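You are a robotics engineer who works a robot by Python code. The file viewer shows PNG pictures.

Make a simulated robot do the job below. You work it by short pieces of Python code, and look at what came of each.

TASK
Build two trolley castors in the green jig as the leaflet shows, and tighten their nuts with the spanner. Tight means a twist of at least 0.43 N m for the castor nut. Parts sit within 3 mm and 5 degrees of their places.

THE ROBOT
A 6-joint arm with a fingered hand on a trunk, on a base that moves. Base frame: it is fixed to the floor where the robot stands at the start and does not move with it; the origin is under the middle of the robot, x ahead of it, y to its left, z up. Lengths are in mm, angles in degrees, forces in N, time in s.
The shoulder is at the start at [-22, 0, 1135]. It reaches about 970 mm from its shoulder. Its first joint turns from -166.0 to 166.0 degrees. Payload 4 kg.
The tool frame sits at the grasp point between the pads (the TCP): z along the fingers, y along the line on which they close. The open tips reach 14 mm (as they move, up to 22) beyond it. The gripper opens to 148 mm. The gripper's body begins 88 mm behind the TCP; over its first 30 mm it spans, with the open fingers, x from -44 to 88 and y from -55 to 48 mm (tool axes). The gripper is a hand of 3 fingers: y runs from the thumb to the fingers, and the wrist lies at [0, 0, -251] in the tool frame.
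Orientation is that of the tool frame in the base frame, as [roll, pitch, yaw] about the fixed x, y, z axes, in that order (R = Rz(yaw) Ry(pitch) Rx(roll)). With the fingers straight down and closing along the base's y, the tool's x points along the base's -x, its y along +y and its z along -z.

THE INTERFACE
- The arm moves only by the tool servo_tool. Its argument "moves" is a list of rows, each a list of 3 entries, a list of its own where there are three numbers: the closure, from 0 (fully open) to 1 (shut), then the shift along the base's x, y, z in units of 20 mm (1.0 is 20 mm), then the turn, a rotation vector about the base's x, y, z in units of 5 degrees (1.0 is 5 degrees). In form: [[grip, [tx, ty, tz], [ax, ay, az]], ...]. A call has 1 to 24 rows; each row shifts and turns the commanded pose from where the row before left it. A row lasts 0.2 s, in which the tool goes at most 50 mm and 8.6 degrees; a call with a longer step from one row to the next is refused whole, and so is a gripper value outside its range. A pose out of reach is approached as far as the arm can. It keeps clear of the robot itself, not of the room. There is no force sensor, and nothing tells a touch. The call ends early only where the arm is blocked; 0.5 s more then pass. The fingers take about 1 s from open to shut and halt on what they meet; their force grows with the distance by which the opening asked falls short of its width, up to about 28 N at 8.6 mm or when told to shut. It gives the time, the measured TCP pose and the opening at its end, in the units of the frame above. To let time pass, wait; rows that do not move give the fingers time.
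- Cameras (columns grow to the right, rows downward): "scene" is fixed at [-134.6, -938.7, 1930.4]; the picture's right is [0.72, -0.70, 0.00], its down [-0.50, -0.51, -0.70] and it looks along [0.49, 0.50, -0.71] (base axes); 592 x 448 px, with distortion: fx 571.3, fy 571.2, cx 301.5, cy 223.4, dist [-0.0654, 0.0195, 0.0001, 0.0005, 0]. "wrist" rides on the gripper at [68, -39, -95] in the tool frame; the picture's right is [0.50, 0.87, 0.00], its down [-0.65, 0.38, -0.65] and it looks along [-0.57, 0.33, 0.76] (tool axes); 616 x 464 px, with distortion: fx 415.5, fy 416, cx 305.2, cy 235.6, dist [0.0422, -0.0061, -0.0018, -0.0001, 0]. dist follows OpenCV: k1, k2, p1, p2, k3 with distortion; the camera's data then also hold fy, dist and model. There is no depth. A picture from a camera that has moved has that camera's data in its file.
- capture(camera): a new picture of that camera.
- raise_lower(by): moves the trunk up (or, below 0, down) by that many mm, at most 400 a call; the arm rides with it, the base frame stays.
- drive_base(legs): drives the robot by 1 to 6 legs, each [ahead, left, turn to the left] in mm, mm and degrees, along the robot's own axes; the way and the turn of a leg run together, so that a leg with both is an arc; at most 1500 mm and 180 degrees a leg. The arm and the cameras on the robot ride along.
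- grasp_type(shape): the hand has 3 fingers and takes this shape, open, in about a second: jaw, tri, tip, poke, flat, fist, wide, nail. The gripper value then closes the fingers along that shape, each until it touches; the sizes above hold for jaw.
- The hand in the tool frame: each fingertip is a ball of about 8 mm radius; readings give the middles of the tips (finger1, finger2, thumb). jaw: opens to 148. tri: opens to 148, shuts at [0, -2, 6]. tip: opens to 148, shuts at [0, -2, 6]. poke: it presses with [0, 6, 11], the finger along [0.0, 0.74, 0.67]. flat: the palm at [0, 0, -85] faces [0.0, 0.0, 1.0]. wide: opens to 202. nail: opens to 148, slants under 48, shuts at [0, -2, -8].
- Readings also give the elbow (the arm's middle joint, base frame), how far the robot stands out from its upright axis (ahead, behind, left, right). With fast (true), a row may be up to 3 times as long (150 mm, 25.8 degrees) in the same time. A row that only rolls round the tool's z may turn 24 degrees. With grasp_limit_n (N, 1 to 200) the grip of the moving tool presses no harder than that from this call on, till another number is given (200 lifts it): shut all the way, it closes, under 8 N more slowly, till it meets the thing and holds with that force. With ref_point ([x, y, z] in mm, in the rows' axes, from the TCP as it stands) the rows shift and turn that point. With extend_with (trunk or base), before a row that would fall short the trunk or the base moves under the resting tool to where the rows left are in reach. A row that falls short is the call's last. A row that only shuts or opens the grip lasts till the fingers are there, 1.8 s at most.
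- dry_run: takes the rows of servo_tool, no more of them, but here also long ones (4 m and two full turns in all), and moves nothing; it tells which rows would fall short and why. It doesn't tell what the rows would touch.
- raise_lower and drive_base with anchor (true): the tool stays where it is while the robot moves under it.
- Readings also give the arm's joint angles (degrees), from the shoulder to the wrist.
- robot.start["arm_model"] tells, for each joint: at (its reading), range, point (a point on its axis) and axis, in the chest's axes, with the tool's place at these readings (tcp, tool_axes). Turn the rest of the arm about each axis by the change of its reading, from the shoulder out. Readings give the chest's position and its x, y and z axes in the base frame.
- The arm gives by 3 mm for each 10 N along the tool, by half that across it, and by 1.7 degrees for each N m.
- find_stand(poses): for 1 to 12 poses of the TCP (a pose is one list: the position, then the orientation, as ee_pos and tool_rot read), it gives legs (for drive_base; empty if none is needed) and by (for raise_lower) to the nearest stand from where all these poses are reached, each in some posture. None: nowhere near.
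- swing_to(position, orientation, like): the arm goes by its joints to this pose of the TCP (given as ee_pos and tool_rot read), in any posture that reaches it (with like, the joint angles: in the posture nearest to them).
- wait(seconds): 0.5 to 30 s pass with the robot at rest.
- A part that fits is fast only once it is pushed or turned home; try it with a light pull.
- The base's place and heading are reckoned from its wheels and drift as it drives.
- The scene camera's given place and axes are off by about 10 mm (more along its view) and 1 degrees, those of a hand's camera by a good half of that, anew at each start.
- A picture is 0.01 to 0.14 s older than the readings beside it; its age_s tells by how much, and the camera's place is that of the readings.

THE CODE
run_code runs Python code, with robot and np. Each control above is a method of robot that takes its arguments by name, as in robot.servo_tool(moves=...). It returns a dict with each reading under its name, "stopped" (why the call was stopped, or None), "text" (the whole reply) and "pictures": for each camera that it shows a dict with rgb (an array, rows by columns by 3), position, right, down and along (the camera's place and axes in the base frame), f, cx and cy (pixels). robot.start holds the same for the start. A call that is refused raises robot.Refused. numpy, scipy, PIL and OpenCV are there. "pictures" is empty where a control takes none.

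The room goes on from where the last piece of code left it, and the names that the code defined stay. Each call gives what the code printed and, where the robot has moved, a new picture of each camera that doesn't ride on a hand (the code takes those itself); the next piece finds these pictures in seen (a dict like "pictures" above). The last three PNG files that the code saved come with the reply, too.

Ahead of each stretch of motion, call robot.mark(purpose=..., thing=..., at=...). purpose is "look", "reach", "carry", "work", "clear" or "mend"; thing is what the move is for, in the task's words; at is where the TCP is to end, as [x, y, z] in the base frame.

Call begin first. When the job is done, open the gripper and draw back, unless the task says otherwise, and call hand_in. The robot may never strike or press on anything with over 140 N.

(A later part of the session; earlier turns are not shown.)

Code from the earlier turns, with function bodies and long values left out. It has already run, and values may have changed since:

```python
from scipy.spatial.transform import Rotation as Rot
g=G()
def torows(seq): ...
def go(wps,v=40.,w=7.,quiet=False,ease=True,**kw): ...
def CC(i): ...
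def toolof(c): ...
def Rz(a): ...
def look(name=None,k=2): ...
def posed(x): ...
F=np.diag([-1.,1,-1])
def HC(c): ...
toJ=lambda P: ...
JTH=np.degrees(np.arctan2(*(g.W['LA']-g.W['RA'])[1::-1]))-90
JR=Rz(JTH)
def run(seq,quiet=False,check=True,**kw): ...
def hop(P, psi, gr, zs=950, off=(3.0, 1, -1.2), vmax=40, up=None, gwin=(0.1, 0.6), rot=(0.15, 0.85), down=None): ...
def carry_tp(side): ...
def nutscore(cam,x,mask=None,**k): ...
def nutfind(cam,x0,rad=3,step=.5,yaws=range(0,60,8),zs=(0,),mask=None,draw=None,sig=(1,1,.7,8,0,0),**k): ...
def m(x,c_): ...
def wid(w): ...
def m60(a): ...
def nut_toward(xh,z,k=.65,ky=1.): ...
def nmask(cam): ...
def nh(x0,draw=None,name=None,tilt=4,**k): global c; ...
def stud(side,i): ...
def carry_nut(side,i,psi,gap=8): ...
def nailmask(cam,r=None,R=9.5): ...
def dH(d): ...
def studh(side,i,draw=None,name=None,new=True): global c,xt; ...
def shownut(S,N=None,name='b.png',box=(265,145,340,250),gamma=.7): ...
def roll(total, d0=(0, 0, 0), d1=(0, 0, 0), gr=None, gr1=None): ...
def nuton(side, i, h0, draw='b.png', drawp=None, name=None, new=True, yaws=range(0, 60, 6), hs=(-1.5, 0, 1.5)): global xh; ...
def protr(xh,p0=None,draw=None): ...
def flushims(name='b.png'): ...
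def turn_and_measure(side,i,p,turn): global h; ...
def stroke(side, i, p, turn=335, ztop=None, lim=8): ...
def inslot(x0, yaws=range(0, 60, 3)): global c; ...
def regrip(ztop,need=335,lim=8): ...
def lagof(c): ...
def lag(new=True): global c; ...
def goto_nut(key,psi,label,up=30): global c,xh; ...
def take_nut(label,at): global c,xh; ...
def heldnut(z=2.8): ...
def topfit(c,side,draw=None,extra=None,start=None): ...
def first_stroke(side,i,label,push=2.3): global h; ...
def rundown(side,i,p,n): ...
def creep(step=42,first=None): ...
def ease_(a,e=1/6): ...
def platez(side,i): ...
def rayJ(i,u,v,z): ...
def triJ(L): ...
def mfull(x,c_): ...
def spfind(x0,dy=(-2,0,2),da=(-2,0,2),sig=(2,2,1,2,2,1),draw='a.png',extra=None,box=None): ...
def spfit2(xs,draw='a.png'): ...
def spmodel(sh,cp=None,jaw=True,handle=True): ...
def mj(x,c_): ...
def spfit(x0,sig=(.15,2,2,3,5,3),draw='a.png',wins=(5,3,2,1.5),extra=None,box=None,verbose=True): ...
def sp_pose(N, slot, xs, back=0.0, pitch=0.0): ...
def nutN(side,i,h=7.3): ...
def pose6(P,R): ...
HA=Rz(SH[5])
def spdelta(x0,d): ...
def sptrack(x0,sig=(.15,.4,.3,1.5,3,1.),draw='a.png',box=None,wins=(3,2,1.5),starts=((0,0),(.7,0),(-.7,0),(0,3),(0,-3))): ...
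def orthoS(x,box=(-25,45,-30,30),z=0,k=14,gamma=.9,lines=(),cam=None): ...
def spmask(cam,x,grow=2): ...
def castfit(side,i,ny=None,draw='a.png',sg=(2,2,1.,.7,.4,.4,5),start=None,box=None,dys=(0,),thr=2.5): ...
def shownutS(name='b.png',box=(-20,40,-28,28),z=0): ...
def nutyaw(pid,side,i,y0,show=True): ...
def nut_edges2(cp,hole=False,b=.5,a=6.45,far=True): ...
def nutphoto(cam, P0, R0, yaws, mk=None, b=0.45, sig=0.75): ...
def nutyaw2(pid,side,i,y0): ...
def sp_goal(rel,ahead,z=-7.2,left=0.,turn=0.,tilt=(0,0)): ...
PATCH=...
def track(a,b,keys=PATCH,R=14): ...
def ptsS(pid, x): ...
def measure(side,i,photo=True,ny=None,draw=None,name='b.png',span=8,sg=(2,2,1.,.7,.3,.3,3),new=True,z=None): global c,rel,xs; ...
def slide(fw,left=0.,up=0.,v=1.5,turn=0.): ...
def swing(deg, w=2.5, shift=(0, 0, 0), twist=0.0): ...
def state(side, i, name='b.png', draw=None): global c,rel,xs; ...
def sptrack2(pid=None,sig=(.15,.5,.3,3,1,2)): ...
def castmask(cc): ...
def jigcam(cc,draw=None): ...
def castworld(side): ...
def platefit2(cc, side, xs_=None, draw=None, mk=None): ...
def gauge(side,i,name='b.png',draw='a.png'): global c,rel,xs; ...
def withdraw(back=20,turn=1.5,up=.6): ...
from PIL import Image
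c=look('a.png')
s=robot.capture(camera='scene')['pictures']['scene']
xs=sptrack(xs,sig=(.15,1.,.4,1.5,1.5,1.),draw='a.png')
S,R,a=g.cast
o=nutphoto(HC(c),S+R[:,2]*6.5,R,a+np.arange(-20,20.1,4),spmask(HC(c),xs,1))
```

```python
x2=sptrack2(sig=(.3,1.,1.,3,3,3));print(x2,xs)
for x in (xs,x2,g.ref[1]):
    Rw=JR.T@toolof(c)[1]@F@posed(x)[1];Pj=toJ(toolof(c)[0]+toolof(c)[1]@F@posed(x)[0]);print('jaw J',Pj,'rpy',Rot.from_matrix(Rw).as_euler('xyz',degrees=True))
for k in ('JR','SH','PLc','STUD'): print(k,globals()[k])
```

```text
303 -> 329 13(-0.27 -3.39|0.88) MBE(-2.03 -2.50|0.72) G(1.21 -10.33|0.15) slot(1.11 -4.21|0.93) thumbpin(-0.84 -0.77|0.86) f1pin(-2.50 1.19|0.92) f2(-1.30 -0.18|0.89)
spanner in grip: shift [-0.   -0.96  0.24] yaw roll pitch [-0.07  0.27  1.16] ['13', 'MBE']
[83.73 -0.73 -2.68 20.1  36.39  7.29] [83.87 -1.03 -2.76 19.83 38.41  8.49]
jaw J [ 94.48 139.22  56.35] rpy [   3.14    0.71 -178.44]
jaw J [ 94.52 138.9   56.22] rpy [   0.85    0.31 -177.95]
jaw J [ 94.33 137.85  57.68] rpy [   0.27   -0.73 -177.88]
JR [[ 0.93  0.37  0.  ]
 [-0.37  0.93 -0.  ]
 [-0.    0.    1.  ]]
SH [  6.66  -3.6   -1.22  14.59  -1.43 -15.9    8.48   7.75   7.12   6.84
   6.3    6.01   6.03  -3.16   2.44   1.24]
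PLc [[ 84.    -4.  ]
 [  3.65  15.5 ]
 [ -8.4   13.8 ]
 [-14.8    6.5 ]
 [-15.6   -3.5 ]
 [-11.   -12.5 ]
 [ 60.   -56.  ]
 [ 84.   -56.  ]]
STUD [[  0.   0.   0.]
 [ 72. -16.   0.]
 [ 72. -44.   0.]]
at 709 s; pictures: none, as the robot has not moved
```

```python
xs=.65*x2+.35*xs;g.ref=(329,xs.copy(),ptsS(329,xs));g.nyaw['L',0]=31.0;g.nyaw['L',1]=15.9
def pathinfo(seq,step=3):
    Ps,Rs=posed(xs)
    for P,R,_ in seq[::step]+[seq[-1]]:
        P=P+g.off;Rh=R@F;J=toJ(P+Rh@Ps);rg=toJ(P+Rh@(Ps+Rs@(HA@[-150,0,-3.])));print('tcp',toJ(P).round(),'jaw',J.round(),'ring',rg.round(),'wrist',toJ(P+R@[0,0,-251]).round(),'cam',toJ(P+R@[68,-39,-95]).round())
def drycheck(seq):
    P0,R0,gr=g.P.copy(),g.R.copy(),g.grip
    k=max(1,int(np.ceil(len(seq)/23)));print(robot.dry_run(moves=torows(seq[k-1::k]+[seq[-1]]))['text'][:600])
off0=g.off.copy()
P,R=sp_pose(nutN('L',0,10.5),31+36.4+60+195,xs,back=23,pitch=0.)
seq=hop(P,R,1.,zs=948,off=(1,.7,-2),vmax=24,up=20,down=18);print(len(seq));pathinfo(seq);drycheck(seq)
```

```text
36
tcp [175. 112.  54.] jaw [ 95. 137.  61.] ring [241. 101.  62.] wrist [156. -35. 257.] cam [244.  68. 147.]
tcp [175. 112.  69.] jaw [ 95. 137.  76.] ring [241. 101.  76.] wrist [156. -35. 271.] cam [244.  68. 161.]
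tcp [158. 121.  79.] jaw [ 77. 140.  86.] ring [225. 114.  86.] wrist [148. -27. 281.] cam [230.  81. 171.]
tcp [131. 135.  81.] jaw [ 47. 137.  89.] ring [197. 141.  88.] wrist [152. -12. 283.] cam [209. 110. 173.]
tcp [103. 149.  82.] jaw [ 22. 126.  90.] ring [164. 176.  89.] wrist [169.  16. 284.] cam [185. 150. 174.]
tcp [ 74. 163.  82.] jaw [  8. 112.  91.] ring [121. 211.  89.] wrist [186.  64. 284.] cam [151. 195. 173.]
tcp [ 46. 178.  83.] jaw [  5. 105.  91.] ring [ 70. 240.  88.] wrist [189. 131. 283.] cam [105. 237. 173.]
tcp [ 17. 192.  82.] jaw [  7. 110.  91.] ring [ 16. 259.  88.] wrist [169. 204. 282.] cam [ 50. 270. 172.]
tcp [-11. 207.  81.] jaw [  7. 125.  90.] ring [-34. 270.  87.] wrist [129. 268. 280.] cam [ -5. 291. 171.]
tcp [-39. 221.  80.] jaw [ -2. 146.  89.] ring [-76. 276.  86.] wrist [ 83. 314. 278.] cam [-53. 304. 170.]
tcp [-63. 233.  74.] jaw [-17. 163.  83.] ring [-106.  284.   80.] wrist [ 48. 340. 272.] cam [-86. 314. 164.]
tcp [-64. 233.  59.] jaw [-18. 164.  68.] ring [-108.  284.   65.] wrist [ 47. 341. 257.] cam [-88. 314. 149.]
tcp [-64. 233.  53.] jaw [-18. 164.  62.] ring [-108.  284.   59.] wrist [ 47. 341. 251.] cam [-88. 314. 143.]
every row is in reach
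fingertips at the last pose, as now bent (base frame): [[525.0, 7.0, 927.0], [529.0, -3.0, 928.0], [508.0, 0.0, 938.0]]
at 709 s; pictures: scene
```

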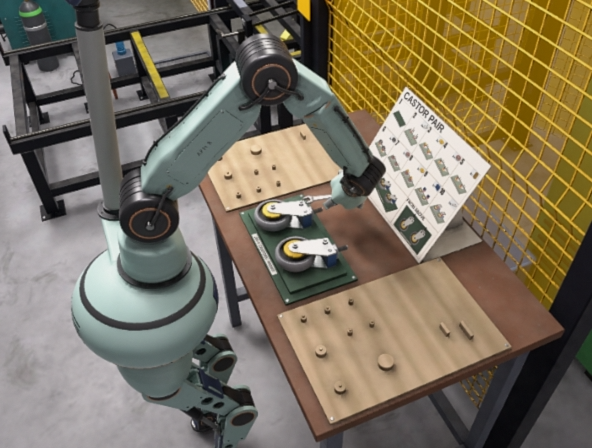

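```python
robot.mark(purpose='carry',thing='spanner to the left axle nut',at=[float(v) for v in P])
q=run(seq)
c=look('c.png');print(g.last['joint angles'])
rel=measure('L',0,new=False,draw='a.png',span=12,sg=(2,2,1.,1.,.5,.5,4))
```

```text
t 717.2 pos [520.6, 0.5, 921.8] psi -79.3 err [ 0.38  0.72 -1.73] [ 0.08  0.02 -0.31] w 5.7 stop None q [-40.0, 32.9, 0.0, 113.4, -6.5, 66.5, 14.0]
pic 330 tcp [523.26  -0.23 921.3 ] off [ 3.05 -0.02 -2.23] rot [ 0.08  0.02 -0.34] tips [ 5.66  6.85 18.7 ] [-9.7 -8.9 -6.1]
[-40.0, 32.9, 0.0, 113.4, -6.5, 66.5, 14.0]
329 -> 330 13(1.26 -2.66|0.89) MBE(-0.01 -0.99|0.83) G(12.83 2.60|0.21) slot(2.89 -3.54|0.92) thumbpin(0.71 0.17|0.82) f1pin(-0.43 -0.83|0.89) f2(-0.44 0.02|0.81)
spanner in grip: shift [ 0.02 -0.14  0.11] yaw roll pitch [-0.42  0.05  1.25] ['13', 'MBE']
castor shift [1.13 1.53 1.64] yaw/tilts [-1.07 -0.35 -0.31] nut world yaw 32.8 sd [0.12 0.26 0.14 1.03]
stud foot in jaw frame: ahead 21.26 left 2.38 z -7.03 | nut turned 2.5 | tilts [-0.49 -1.73]
shading match: nut turned -0.2 offset in jaw frame [-0.29  0.01] [548. 497. 448. 403. 372. 363. 384. 456. 467. 511. 555. 623. 635.]
at 717 s; pictures: scene, c.png, a.png, b.png
```

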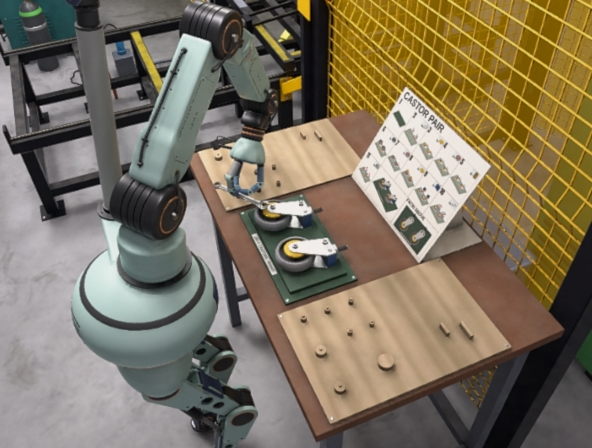

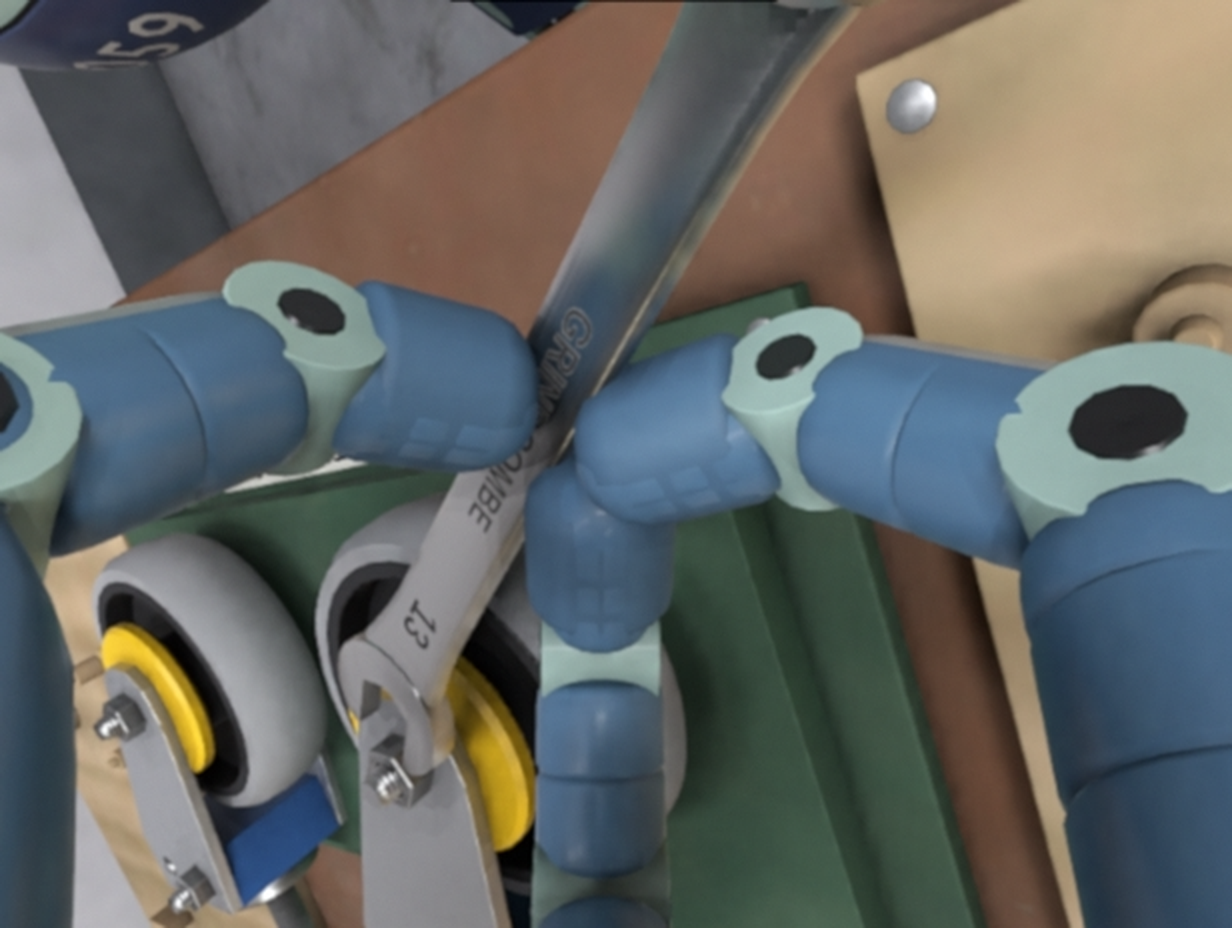

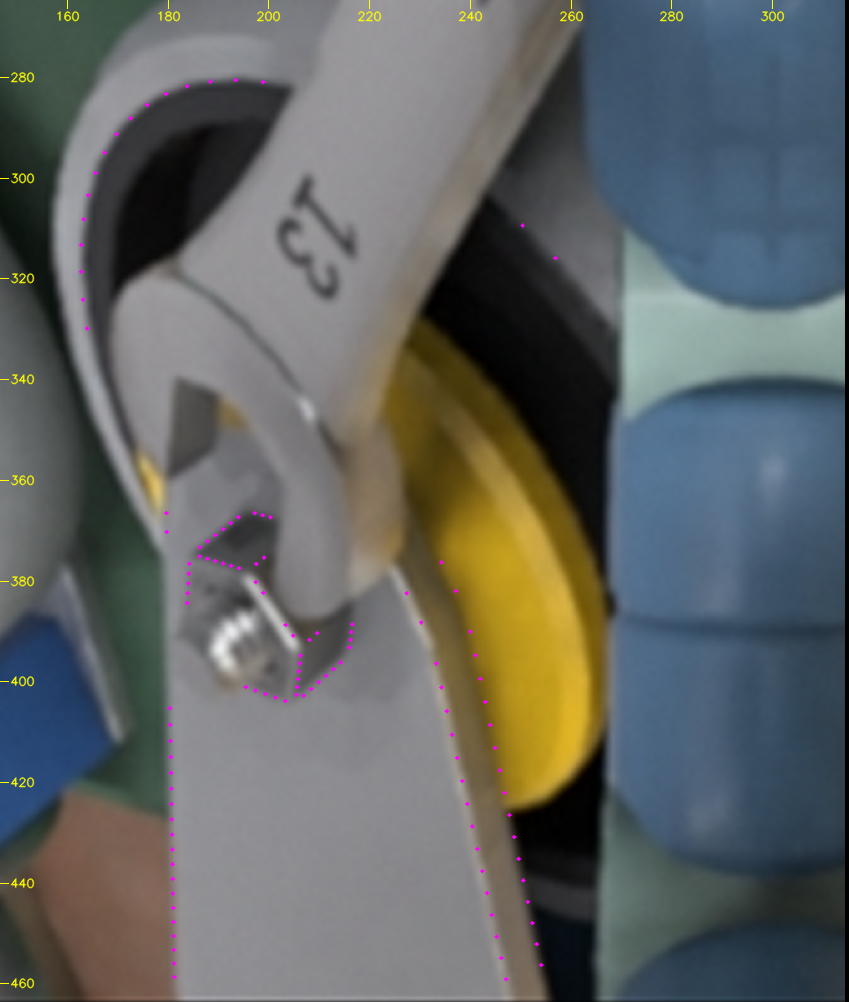

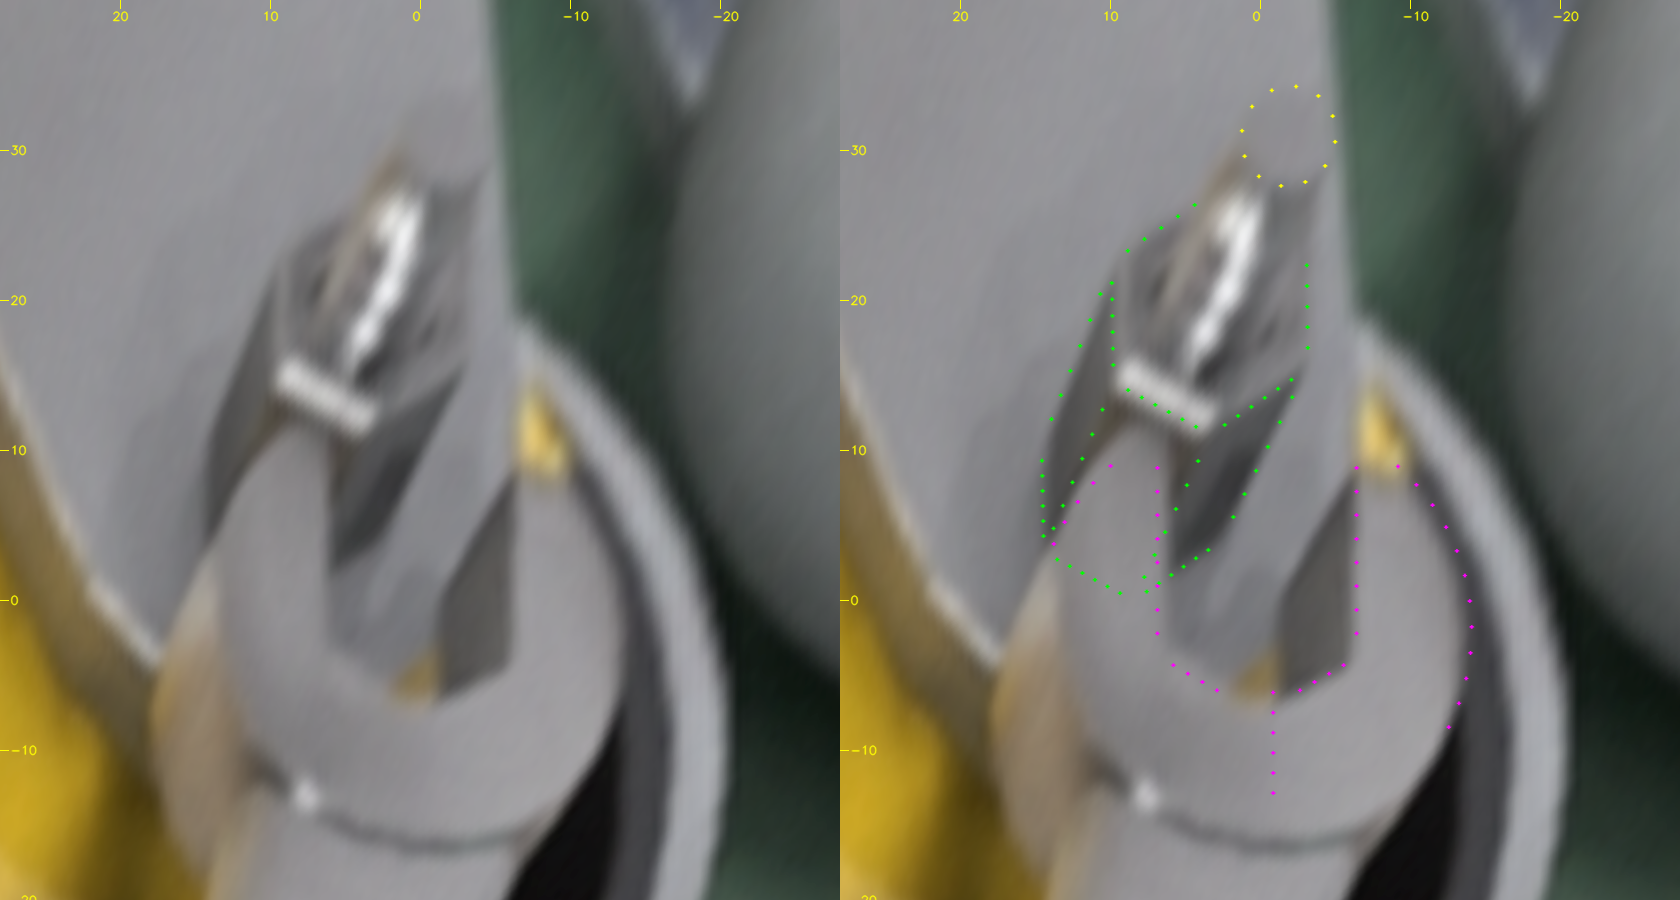

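```python
P,R=sp_goal(rel,14.5,-6.7,left=0.2,turn=rel[3],tilt=(0,-.5));print(P-g.P,np.degrees(Rot.from_matrix(R@g.R.T).as_rotvec()))
robot.mark(purpose='reach',thing='left axle nut with the spanner',at=[float(v) for v in P])
go([(P,R,1.)],v=3.5,w=1.5,quiet=True)
rel=measure('L',0,draw='a.png',span=8,sg=(2,2,1.,1.,.5,.5,3))
```

```text
[ 5.32 -4.73 -2.69] [-1.31 -0.2  -0.  ]
pic 331 tcp [527.61  -2.91 919.53] off [ 2.08  2.04 -1.31] rot [-0.2   0.07 -0.33] tips [ 5.66  6.85 18.7 ] [-9.7 -8.9 -6.1]
329 -> 331 13(1.30 -2.71|0.89) MBE(-0.01 -1.02|0.83) G(13.42 2.43|0.20) slot(3.01 -3.60|0.94) thumbpin(0.72 0.18|0.82) f1pin(-0.46 -0.87|0.89) f2(-0.61 0.11|0.82)
spanner in grip: shift [ 0.02 -0.15  0.12] yaw roll pitch [-0.41  0.05  1.27] ['13', 'MBE']
castor shift [0.55 3.42 1.38] yaw/tilts [-1.83 -0.07  0.08] nut world yaw 30.5 sd [0.1  0.25 0.13 1.08]
stud foot in jaw frame: ahead 15.13 left 1.05 z -8.29 | nut turned 0.2 | tilts [0.16 0.17]
shading match: nut turned 0.4 offset in jaw frame [-0.02  0.08] [688. 653. 631. 611. 601. 607. 627. 652. 688.]
at 718 s; pictures: scene, a.png, b.png
```

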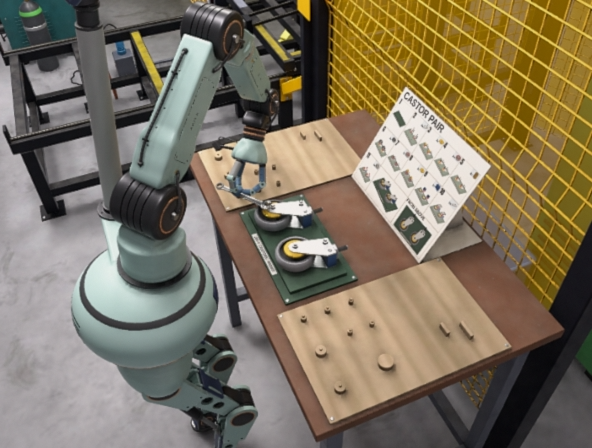

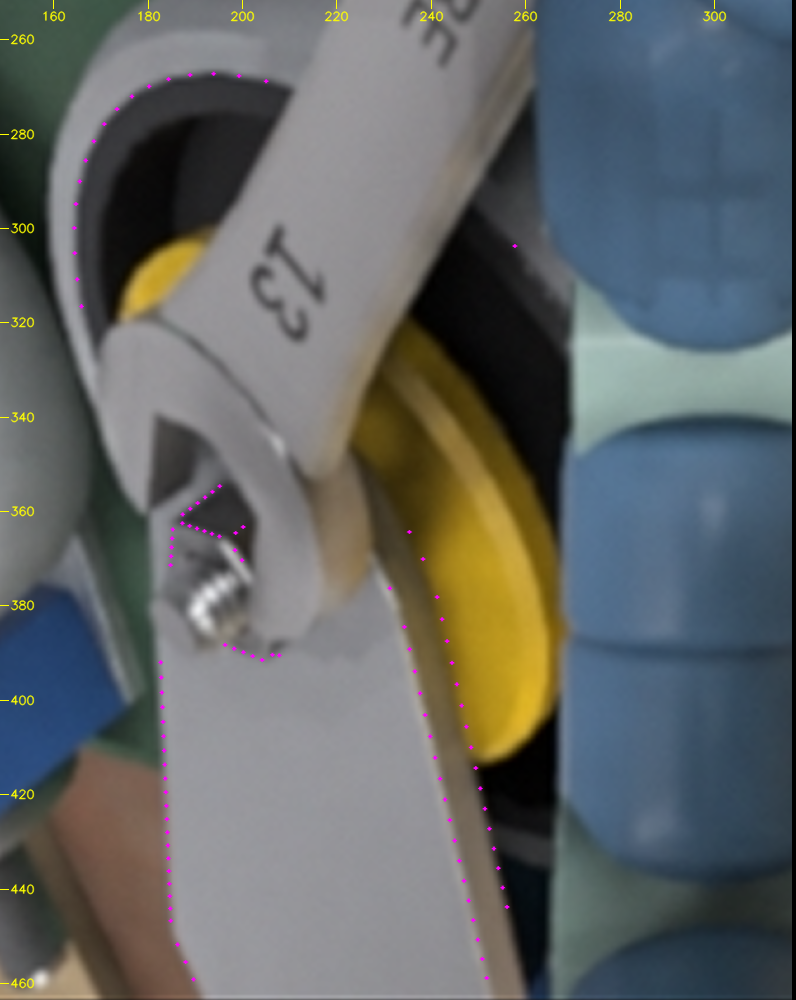

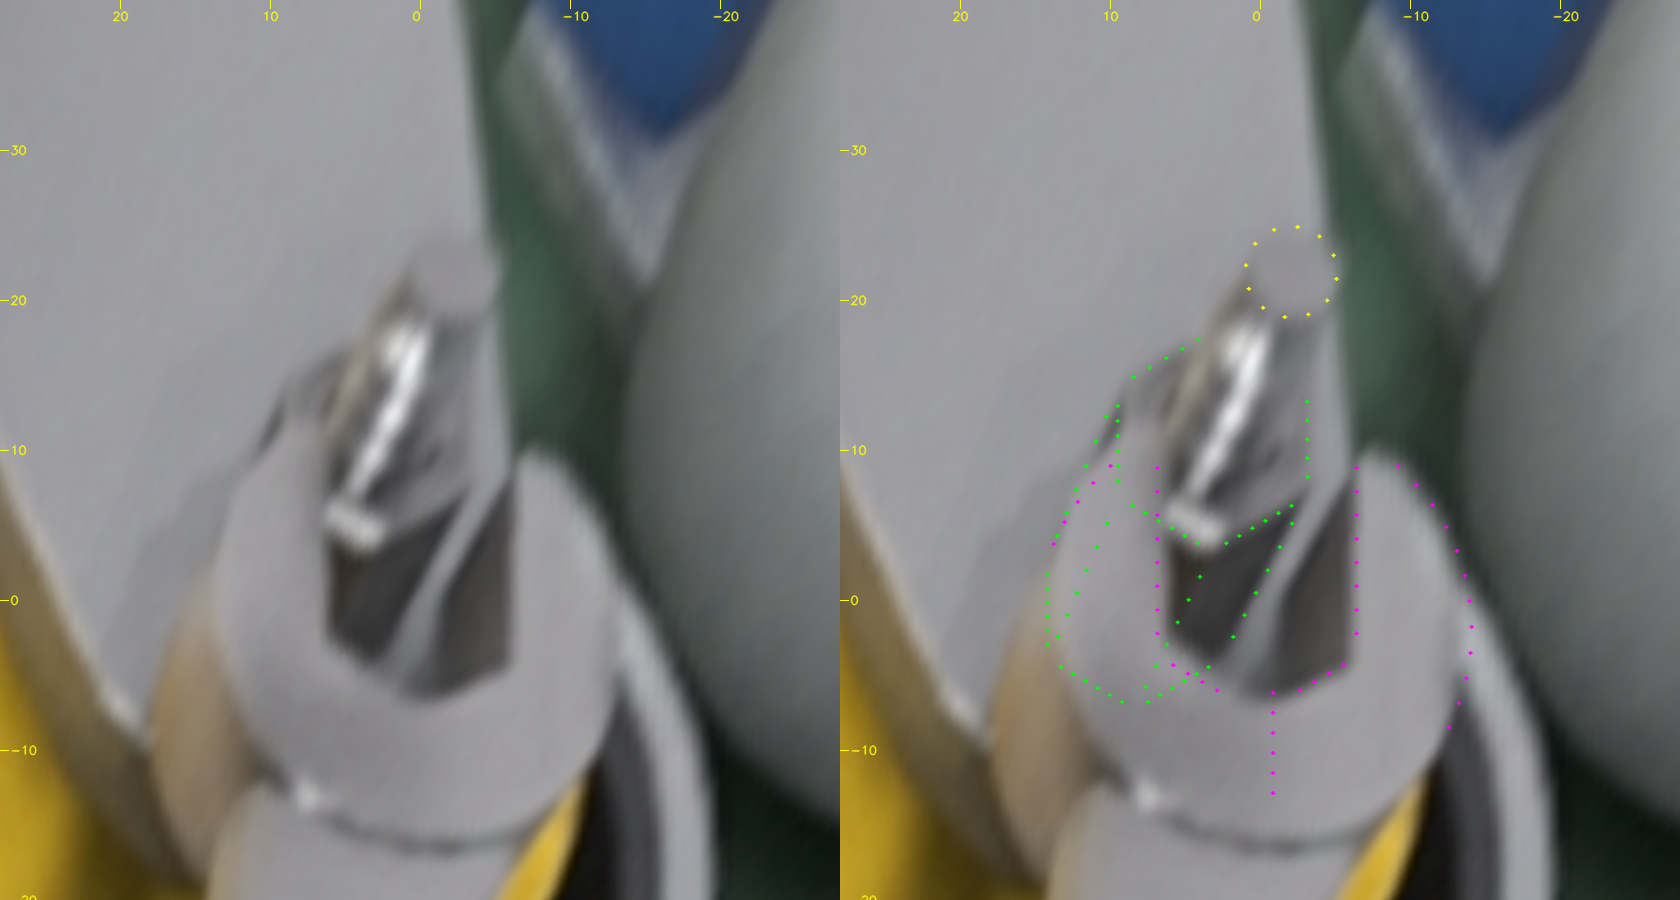

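```python
slide(1.5,1.1,-2.0)
rel=measure('L',0,draw=None,span=6,sg=(2,2,1.,1.,.5,.5,3),z=None)
```

```text
pic 332 tcp [528.73  -6.56 918.37] off [ 1.49 -0.88 -0.47] rot [-0.17 -0.04 -0.36] tips [ 5.66  6.85 18.7 ] [-9.7 -8.9 -6.1]
329 -> 332 13(1.91 -1.51|0.89) MBE(0.29 -0.58|0.77) G(13.01 0.89|0.24) slot(3.61 -2.18|0.87) thumbpin(0.69 0.16|0.81) f1pin(-0.45 -1.14|0.90) f2(-0.56 0.11|0.83)
spanner in grip: shift [ 0.02 -0.16  0.11] yaw roll pitch [0.1  0.05 1.12] ['13', 'MBE']
castor shift [1.41 2.12 1.87] yaw/tilts [-1.72 -0.06  0.03] nut world yaw 28.3 sd [0.1  0.27 0.14 1.03]
stud foot in jaw frame: ahead 12.74 left 0.68 z -6.88 | nut turned -2.4 | tilts [0.13 0.32]
shading match: nut turned -1.5 offset in jaw frame [-0.18  0.06] [890. 853. 824. 811. 807. 828. 860.]
at 719 s; pictures: scene, b.png
```

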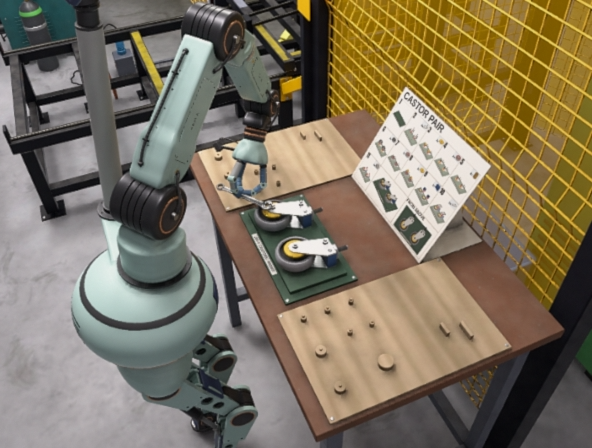

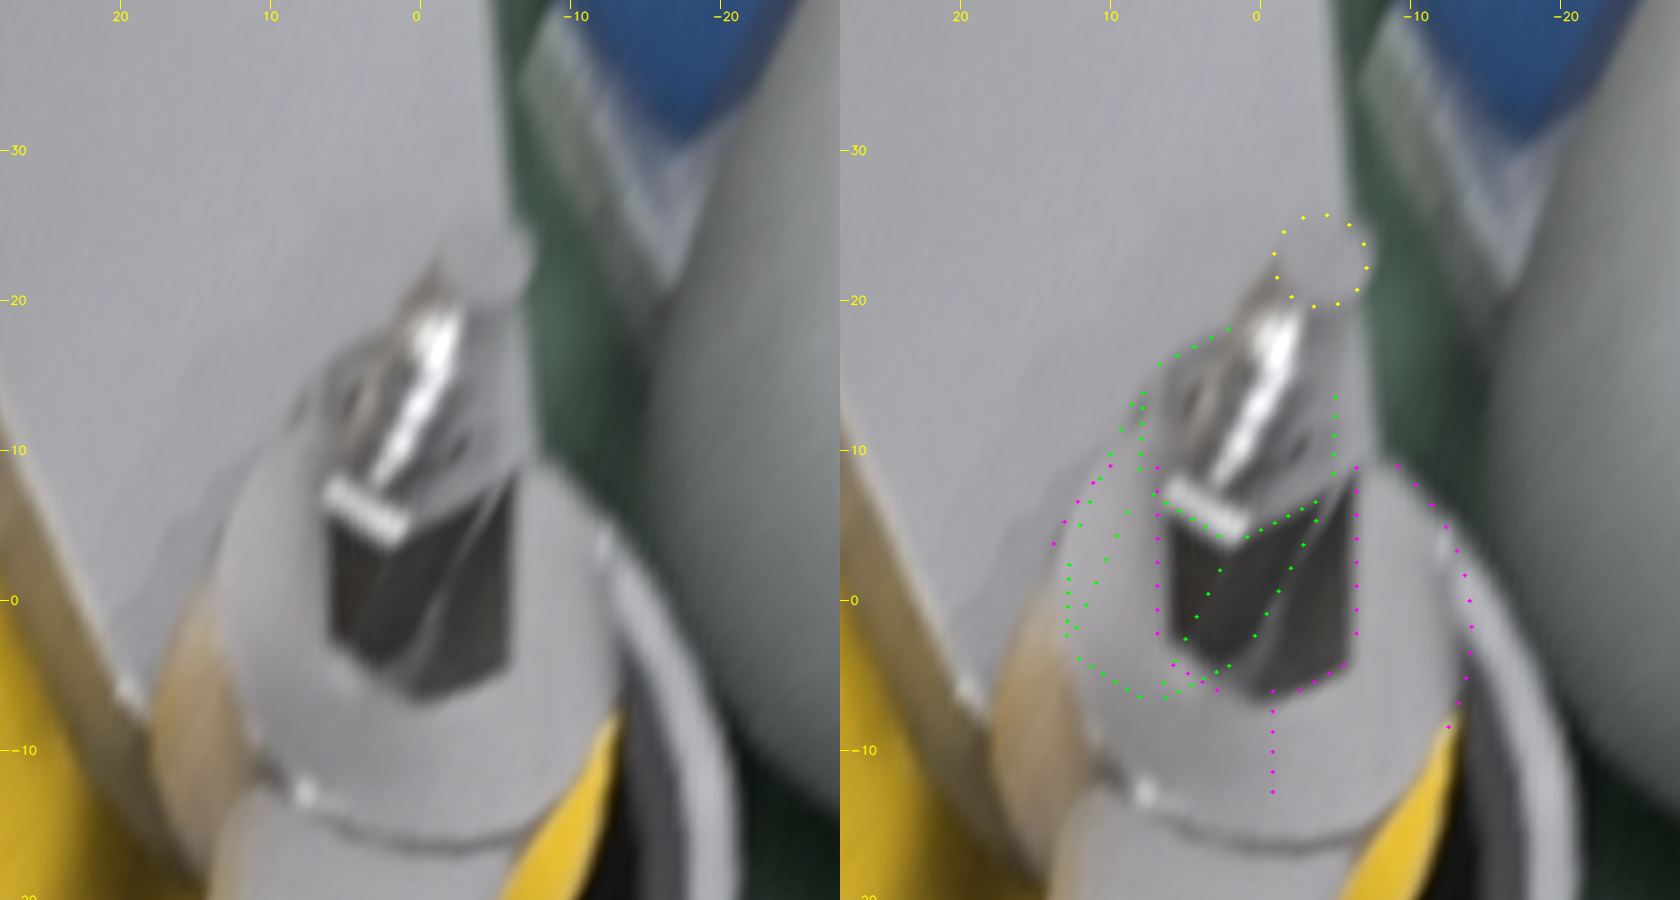

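```python
Ps,Rs=posed(xs);Rw=g.R@F@Rs;f_=Rw[:,0]*[1,1,0];l_=Rw[:,1]*[1,1,0];P0=g.P.copy();Q=Rz(-1.0);J=g.P+g.R@F@(Ps+Rs@[10,0,0]);P1=J+Q@(g.P-J)
robot.mark(purpose='work',thing='spanner onto the left axle nut',at=[float(v) for v in P0+12*f_])
go([(P1+.9*l_+[0,0,-.4],Q@g.R,1.),(P1+.9*l_+5*f_+[0,0,-.5],Q@g.R,1.)],v=1.5,w=2.5,ease=False,quiet=True)
rel=measure('L',0,draw=None,span=6,sg=(2,2,1.,1.,.5,.5,3),z=None)
```

```text
pic 333 tcp [533.74  -9.9  916.75] off [ 1.58 -0.77 -1.59] rot [-0.28  0.04 -0.27] tips [ 5.66  6.85 18.7 ] [-9.7 -8.9 -6.1]
329 -> 333 13(-1.38 -3.24|0.87) MBE(-0.94 -1.34|0.80) G(-13.60 -7.99|0.20) slot(-1.58 -5.26|0.76) thumbpin(0.65 0.30|0.81) f1pin(-0.29 -0.41|0.89) f2(-0.58 0.12|0.82)
spanner in grip: shift [ 0.01 -0.1   0.05] yaw roll pitch [-1.18  0.03  0.53] ['13', 'MBE']
castor shift [0.88 0.85 1.3 ] yaw/tilts [-1.52 -0.22  0.05] nut world yaw 27.5 sd [0.09 0.34 0.18 1.31]
stud foot in jaw frame: ahead 8.62 left 0.06 z -6.85 | nut turned -1.0 | tilts [0.28 0.86]
shading match: nut turned 1.0 offset in jaw frame [-0.15 -0.17] [825. 784. 743. 714. 708. 719. 744.]
at 721 s; pictures: scene, b.png
```

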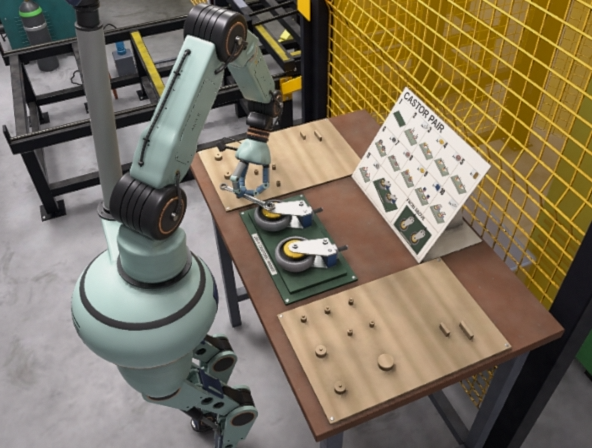

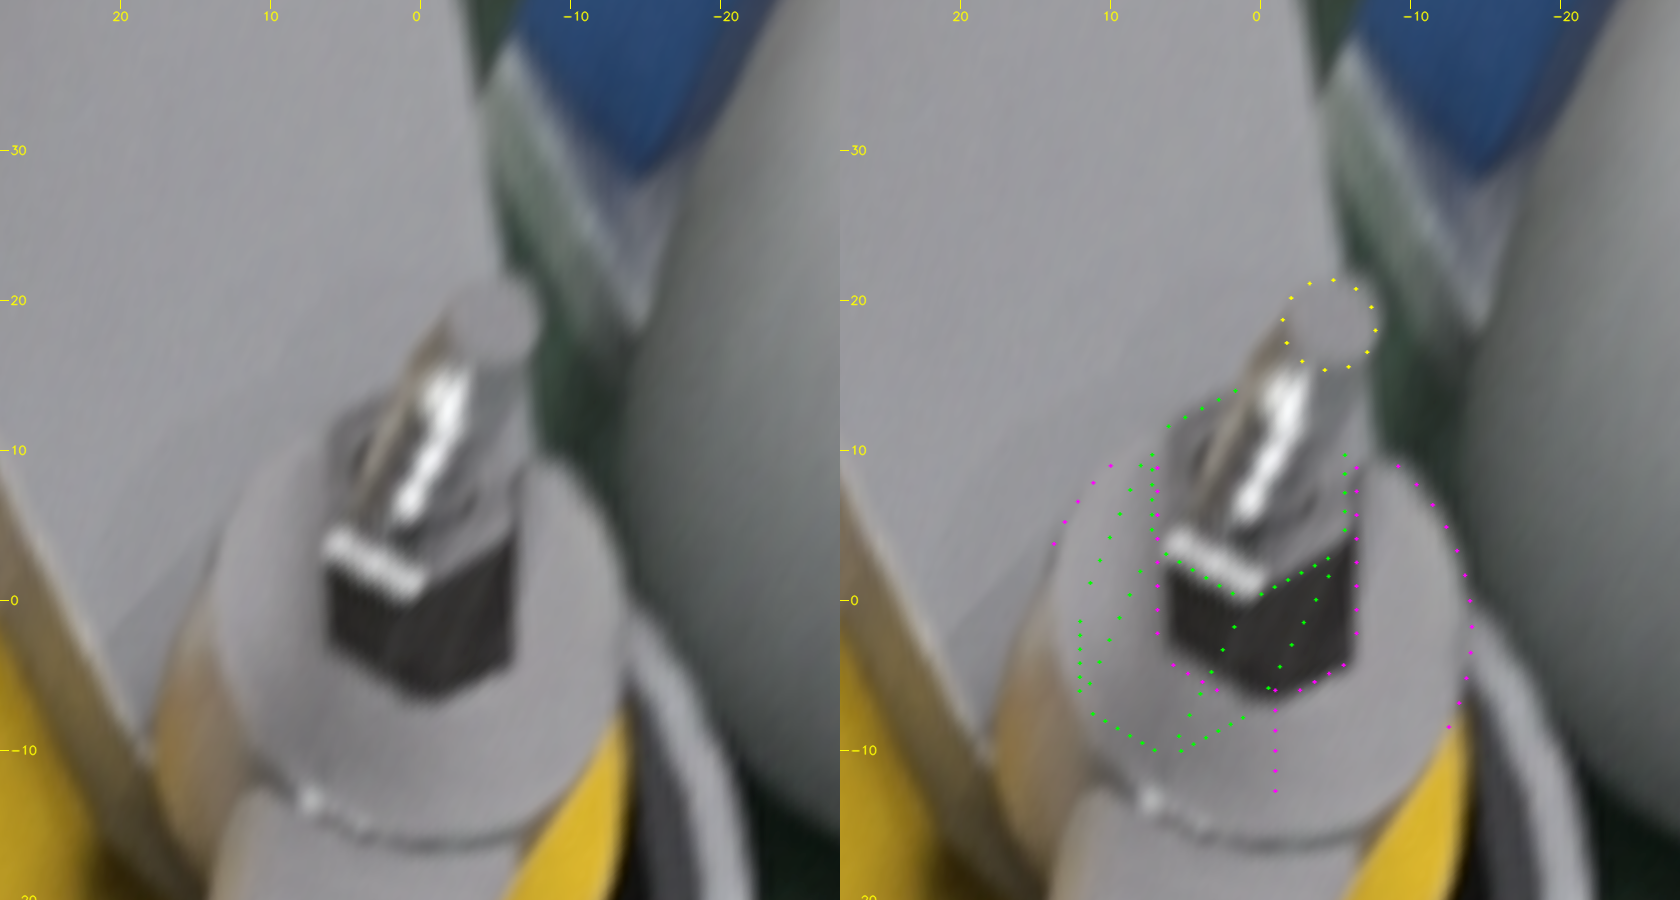

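```python
slide(7.2,-.7,0.2,v=2)
rel=measure('L',0,photo=False,draw=None,sg=(2,2,1.,1.,.5,.5,3))
```

```text
pic 334 tcp [535.1  -13.52 917.19] off [ 0.08  2.25 -1.35] rot [-0.31 -0.03 -0.44] tips [ 6.42  6.18 18.7 ] [-8.6 -8.8 -6.1]
329 -> 334 13(0.15 -7.27|0.93) MBE(1.84 -6.06|0.80) G(-11.23 -12.16|0.24) slot(-1.18 -8.72|0.71) thumbpin(0.14 -0.02|0.84) f1pin(2.36 -2.91|0.91) f2(0.84 -1.11|0.80)
spanner in grip: shift [-0.11 -0.82 -2.07] yaw roll pitch [-1.32  0.02 -0.23] ['13', 'MBE']
castor shift [ 1.09 -0.18  1.56] yaw/tilts [-1.03  0.15  0.14] nut world yaw 27.7 sd [0.08 0.3  0.17 1.35]
stud foot in jaw frame: ahead 6.00 left 1.09 z -6.11 | nut turned -0.5 | tilts [0.66 1.96]
at 724 s; pictures: scene, b.png
```

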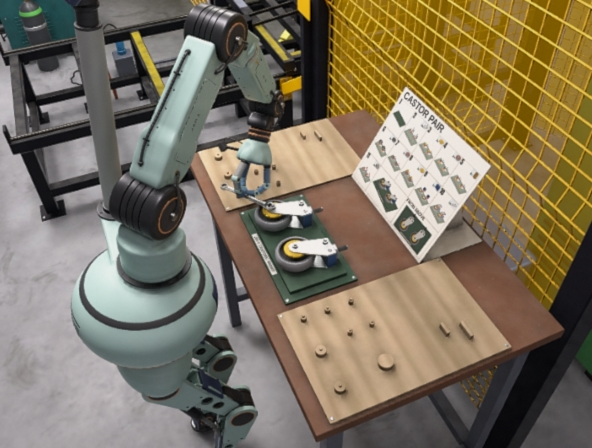

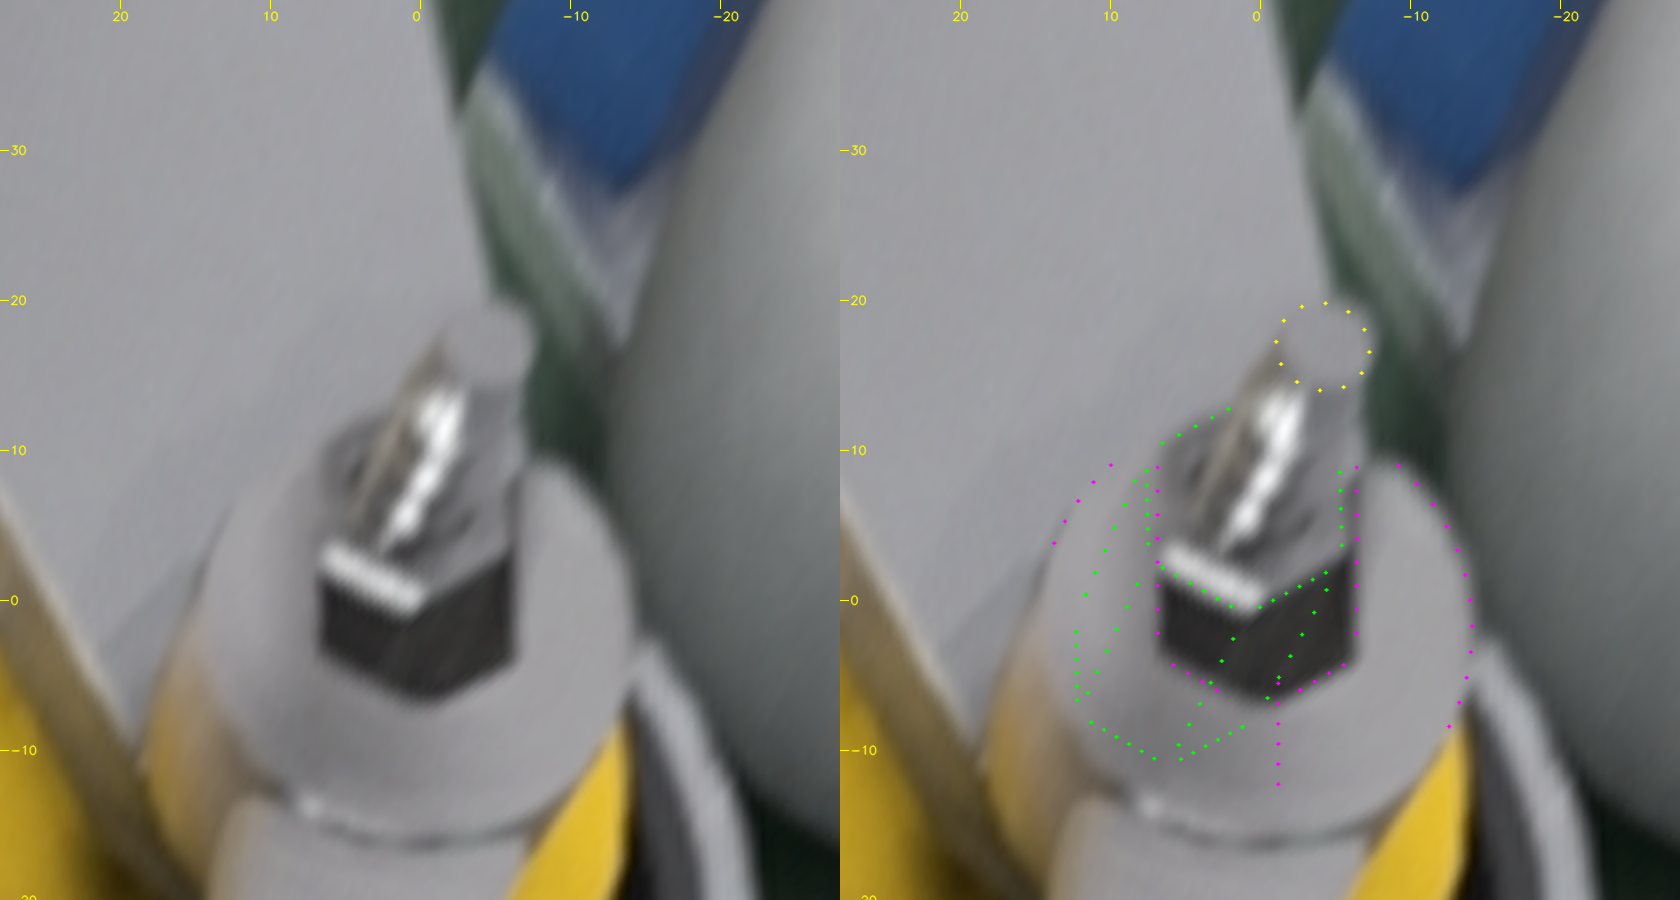

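```python
for pid in (331,333,334):
    c=CC(pid)
    x=sptrack2(sig=(1.5,.5,.3,3,1,2));xs=sptrack(x,sig=(.7,.5,.3,1.5,1.,1.),draw='a.png' if pid==334 else None);print(x,xs)
    rel=castfit('L',0,28,sg=(2,2,1.,1.,.5,.5,3),draw=None)
    S,R,a=g.cast;o=nutphoto(HC(c),S+R[:,2]*6.5,R,a+np.arange(-8,8.1,2),spmask(HC(c),xs,1));k=o[:,1].argmin();s=slice(max(k-2,0),k+3);pf=np.polyfit(o[s,0],o[s,1],2);d=-pf[1]/2/pf[0]-a
    print('   shading: nut turned %.1f'%(rel[3]+d),(o[:,1]*1000).round(),' vs plate %.1f'%(a+d))
ims=[Image.fromarray(CC(p)['rgb'][310:410,155:245]).resize((630,700),Image.BICUBIC) for p in (332,333,334)]
Image.fromarray(np.hstack([np.array(i) for i in ims])).save('c.png')
```

```text
329 -> 331 13(1.30 -2.71|0.89) MBE(-0.01 -1.02|0.83) G(13.42 2.43|0.20) slot(3.01 -3.60|0.94) thumbpin(0.72 0.18|0.82) f1pin(-0.46 -0.87|0.89) f2(-0.61 0.11|0.82)
spanner in grip: shift [ 0.12 -0.19  0.02] yaw roll pitch [-0.4   0.04  1.24] ['13', 'MBE']
spanner vs first hold: shift [ 0.77 -0.76  2.01] yaw roll pitch [-0.76  5.25  4.06] score 573
[83.75 -0.35 -4.62 20.03 37.03  9.05] [84.25 -0.54 -4.88 19.75 39.2   9.87]
castor shift [0.54 3.43 1.39] yaw/tilts [-1.82 -0.06  0.07] nut world yaw 30.4 sd [0.1  0.25 0.13 1.08]
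stud foot in jaw frame: ahead 14.64 left 1.30 z -8.27 | nut turned 0.5 | tilts [-2.14  0.18]
   shading: nut turned 0.5 [556. 524. 490. 475. 465. 472. 494. 526. 564.]  vs plate 53.3
329 -> 333 13(-1.38 -3.24|0.87) MBE(-0.94 -1.34|0.80) G(-13.60 -7.99|0.20) slot(-1.58 -5.26|0.76) thumbpin(0.65 0.30|0.81) f1pin(-0.29 -0.41|0.89) f2(-0.58 0.12|0.82)
spanner in grip: shift [ 0.05 -0.12  0.01] yaw roll pitch [-1.17  0.02  0.52] ['13', 'MBE']
spanner vs first hold: shift [ 0.53 -0.59  2.31] yaw roll pitch [-1.73  3.82  3.53] score 564
[83.83 -1.84 -4.43 19.   37.08  8.27] [84.15 -2.18 -4.76 18.64 37.85  9.17]
castor shift [0.89 0.79 1.27] yaw/tilts [-1.52 -0.22  0.06] nut world yaw 27.3 sd [0.09 0.34 0.18 1.33]
stud foot in jaw frame: ahead 8.51 left 0.55 z -6.78 | nut turned -0.6 | tilts [-0.74  0.32]
   shading: nut turned 3.0 [844. 793. 738. 696. 654. 639. 631. 639. 665.]  vs plate 53.6
329 -> 334 13(0.15 -7.27|0.93) MBE(1.84 -6.06|0.80) G(-11.23 -12.16|0.24) slot(-1.18 -8.72|0.71) thumbpin(0.14 -0.02|0.84) f1pin(2.36 -2.91|0.91) f2(0.84 -1.11|0.80)
spanner in grip: shift [-2.15  0.06 -0.07] yaw roll pitch [-1.62 -0.02  0.55] ['13', 'MBE']
spanner vs first hold: shift [-1.36 -0.53  2.21] yaw roll pitch [-2.02  2.7   3.64] score 538
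[81.64 -2.36 -4.64 18.57 37.04  8.3 ] [82.25 -2.44 -5.09 18.42 36.73  9.23]
castor shift [ 1.11 -0.26  1.52] yaw/tilts [-0.99  0.13  0.12] nut world yaw 27.5 sd [0.08 0.31 0.17 1.35]
stud foot in jaw frame: ahead 7.56 left 0.71 z -6.57 | nut turned 0.1 | tilts [0.48 0.27]
   shading: nut turned 4.2 [824. 770. 701. 644. 602. 566. 551. 561. 597.]  vs plate 53.7
at 724 s; pictures: a.png, c.png
```

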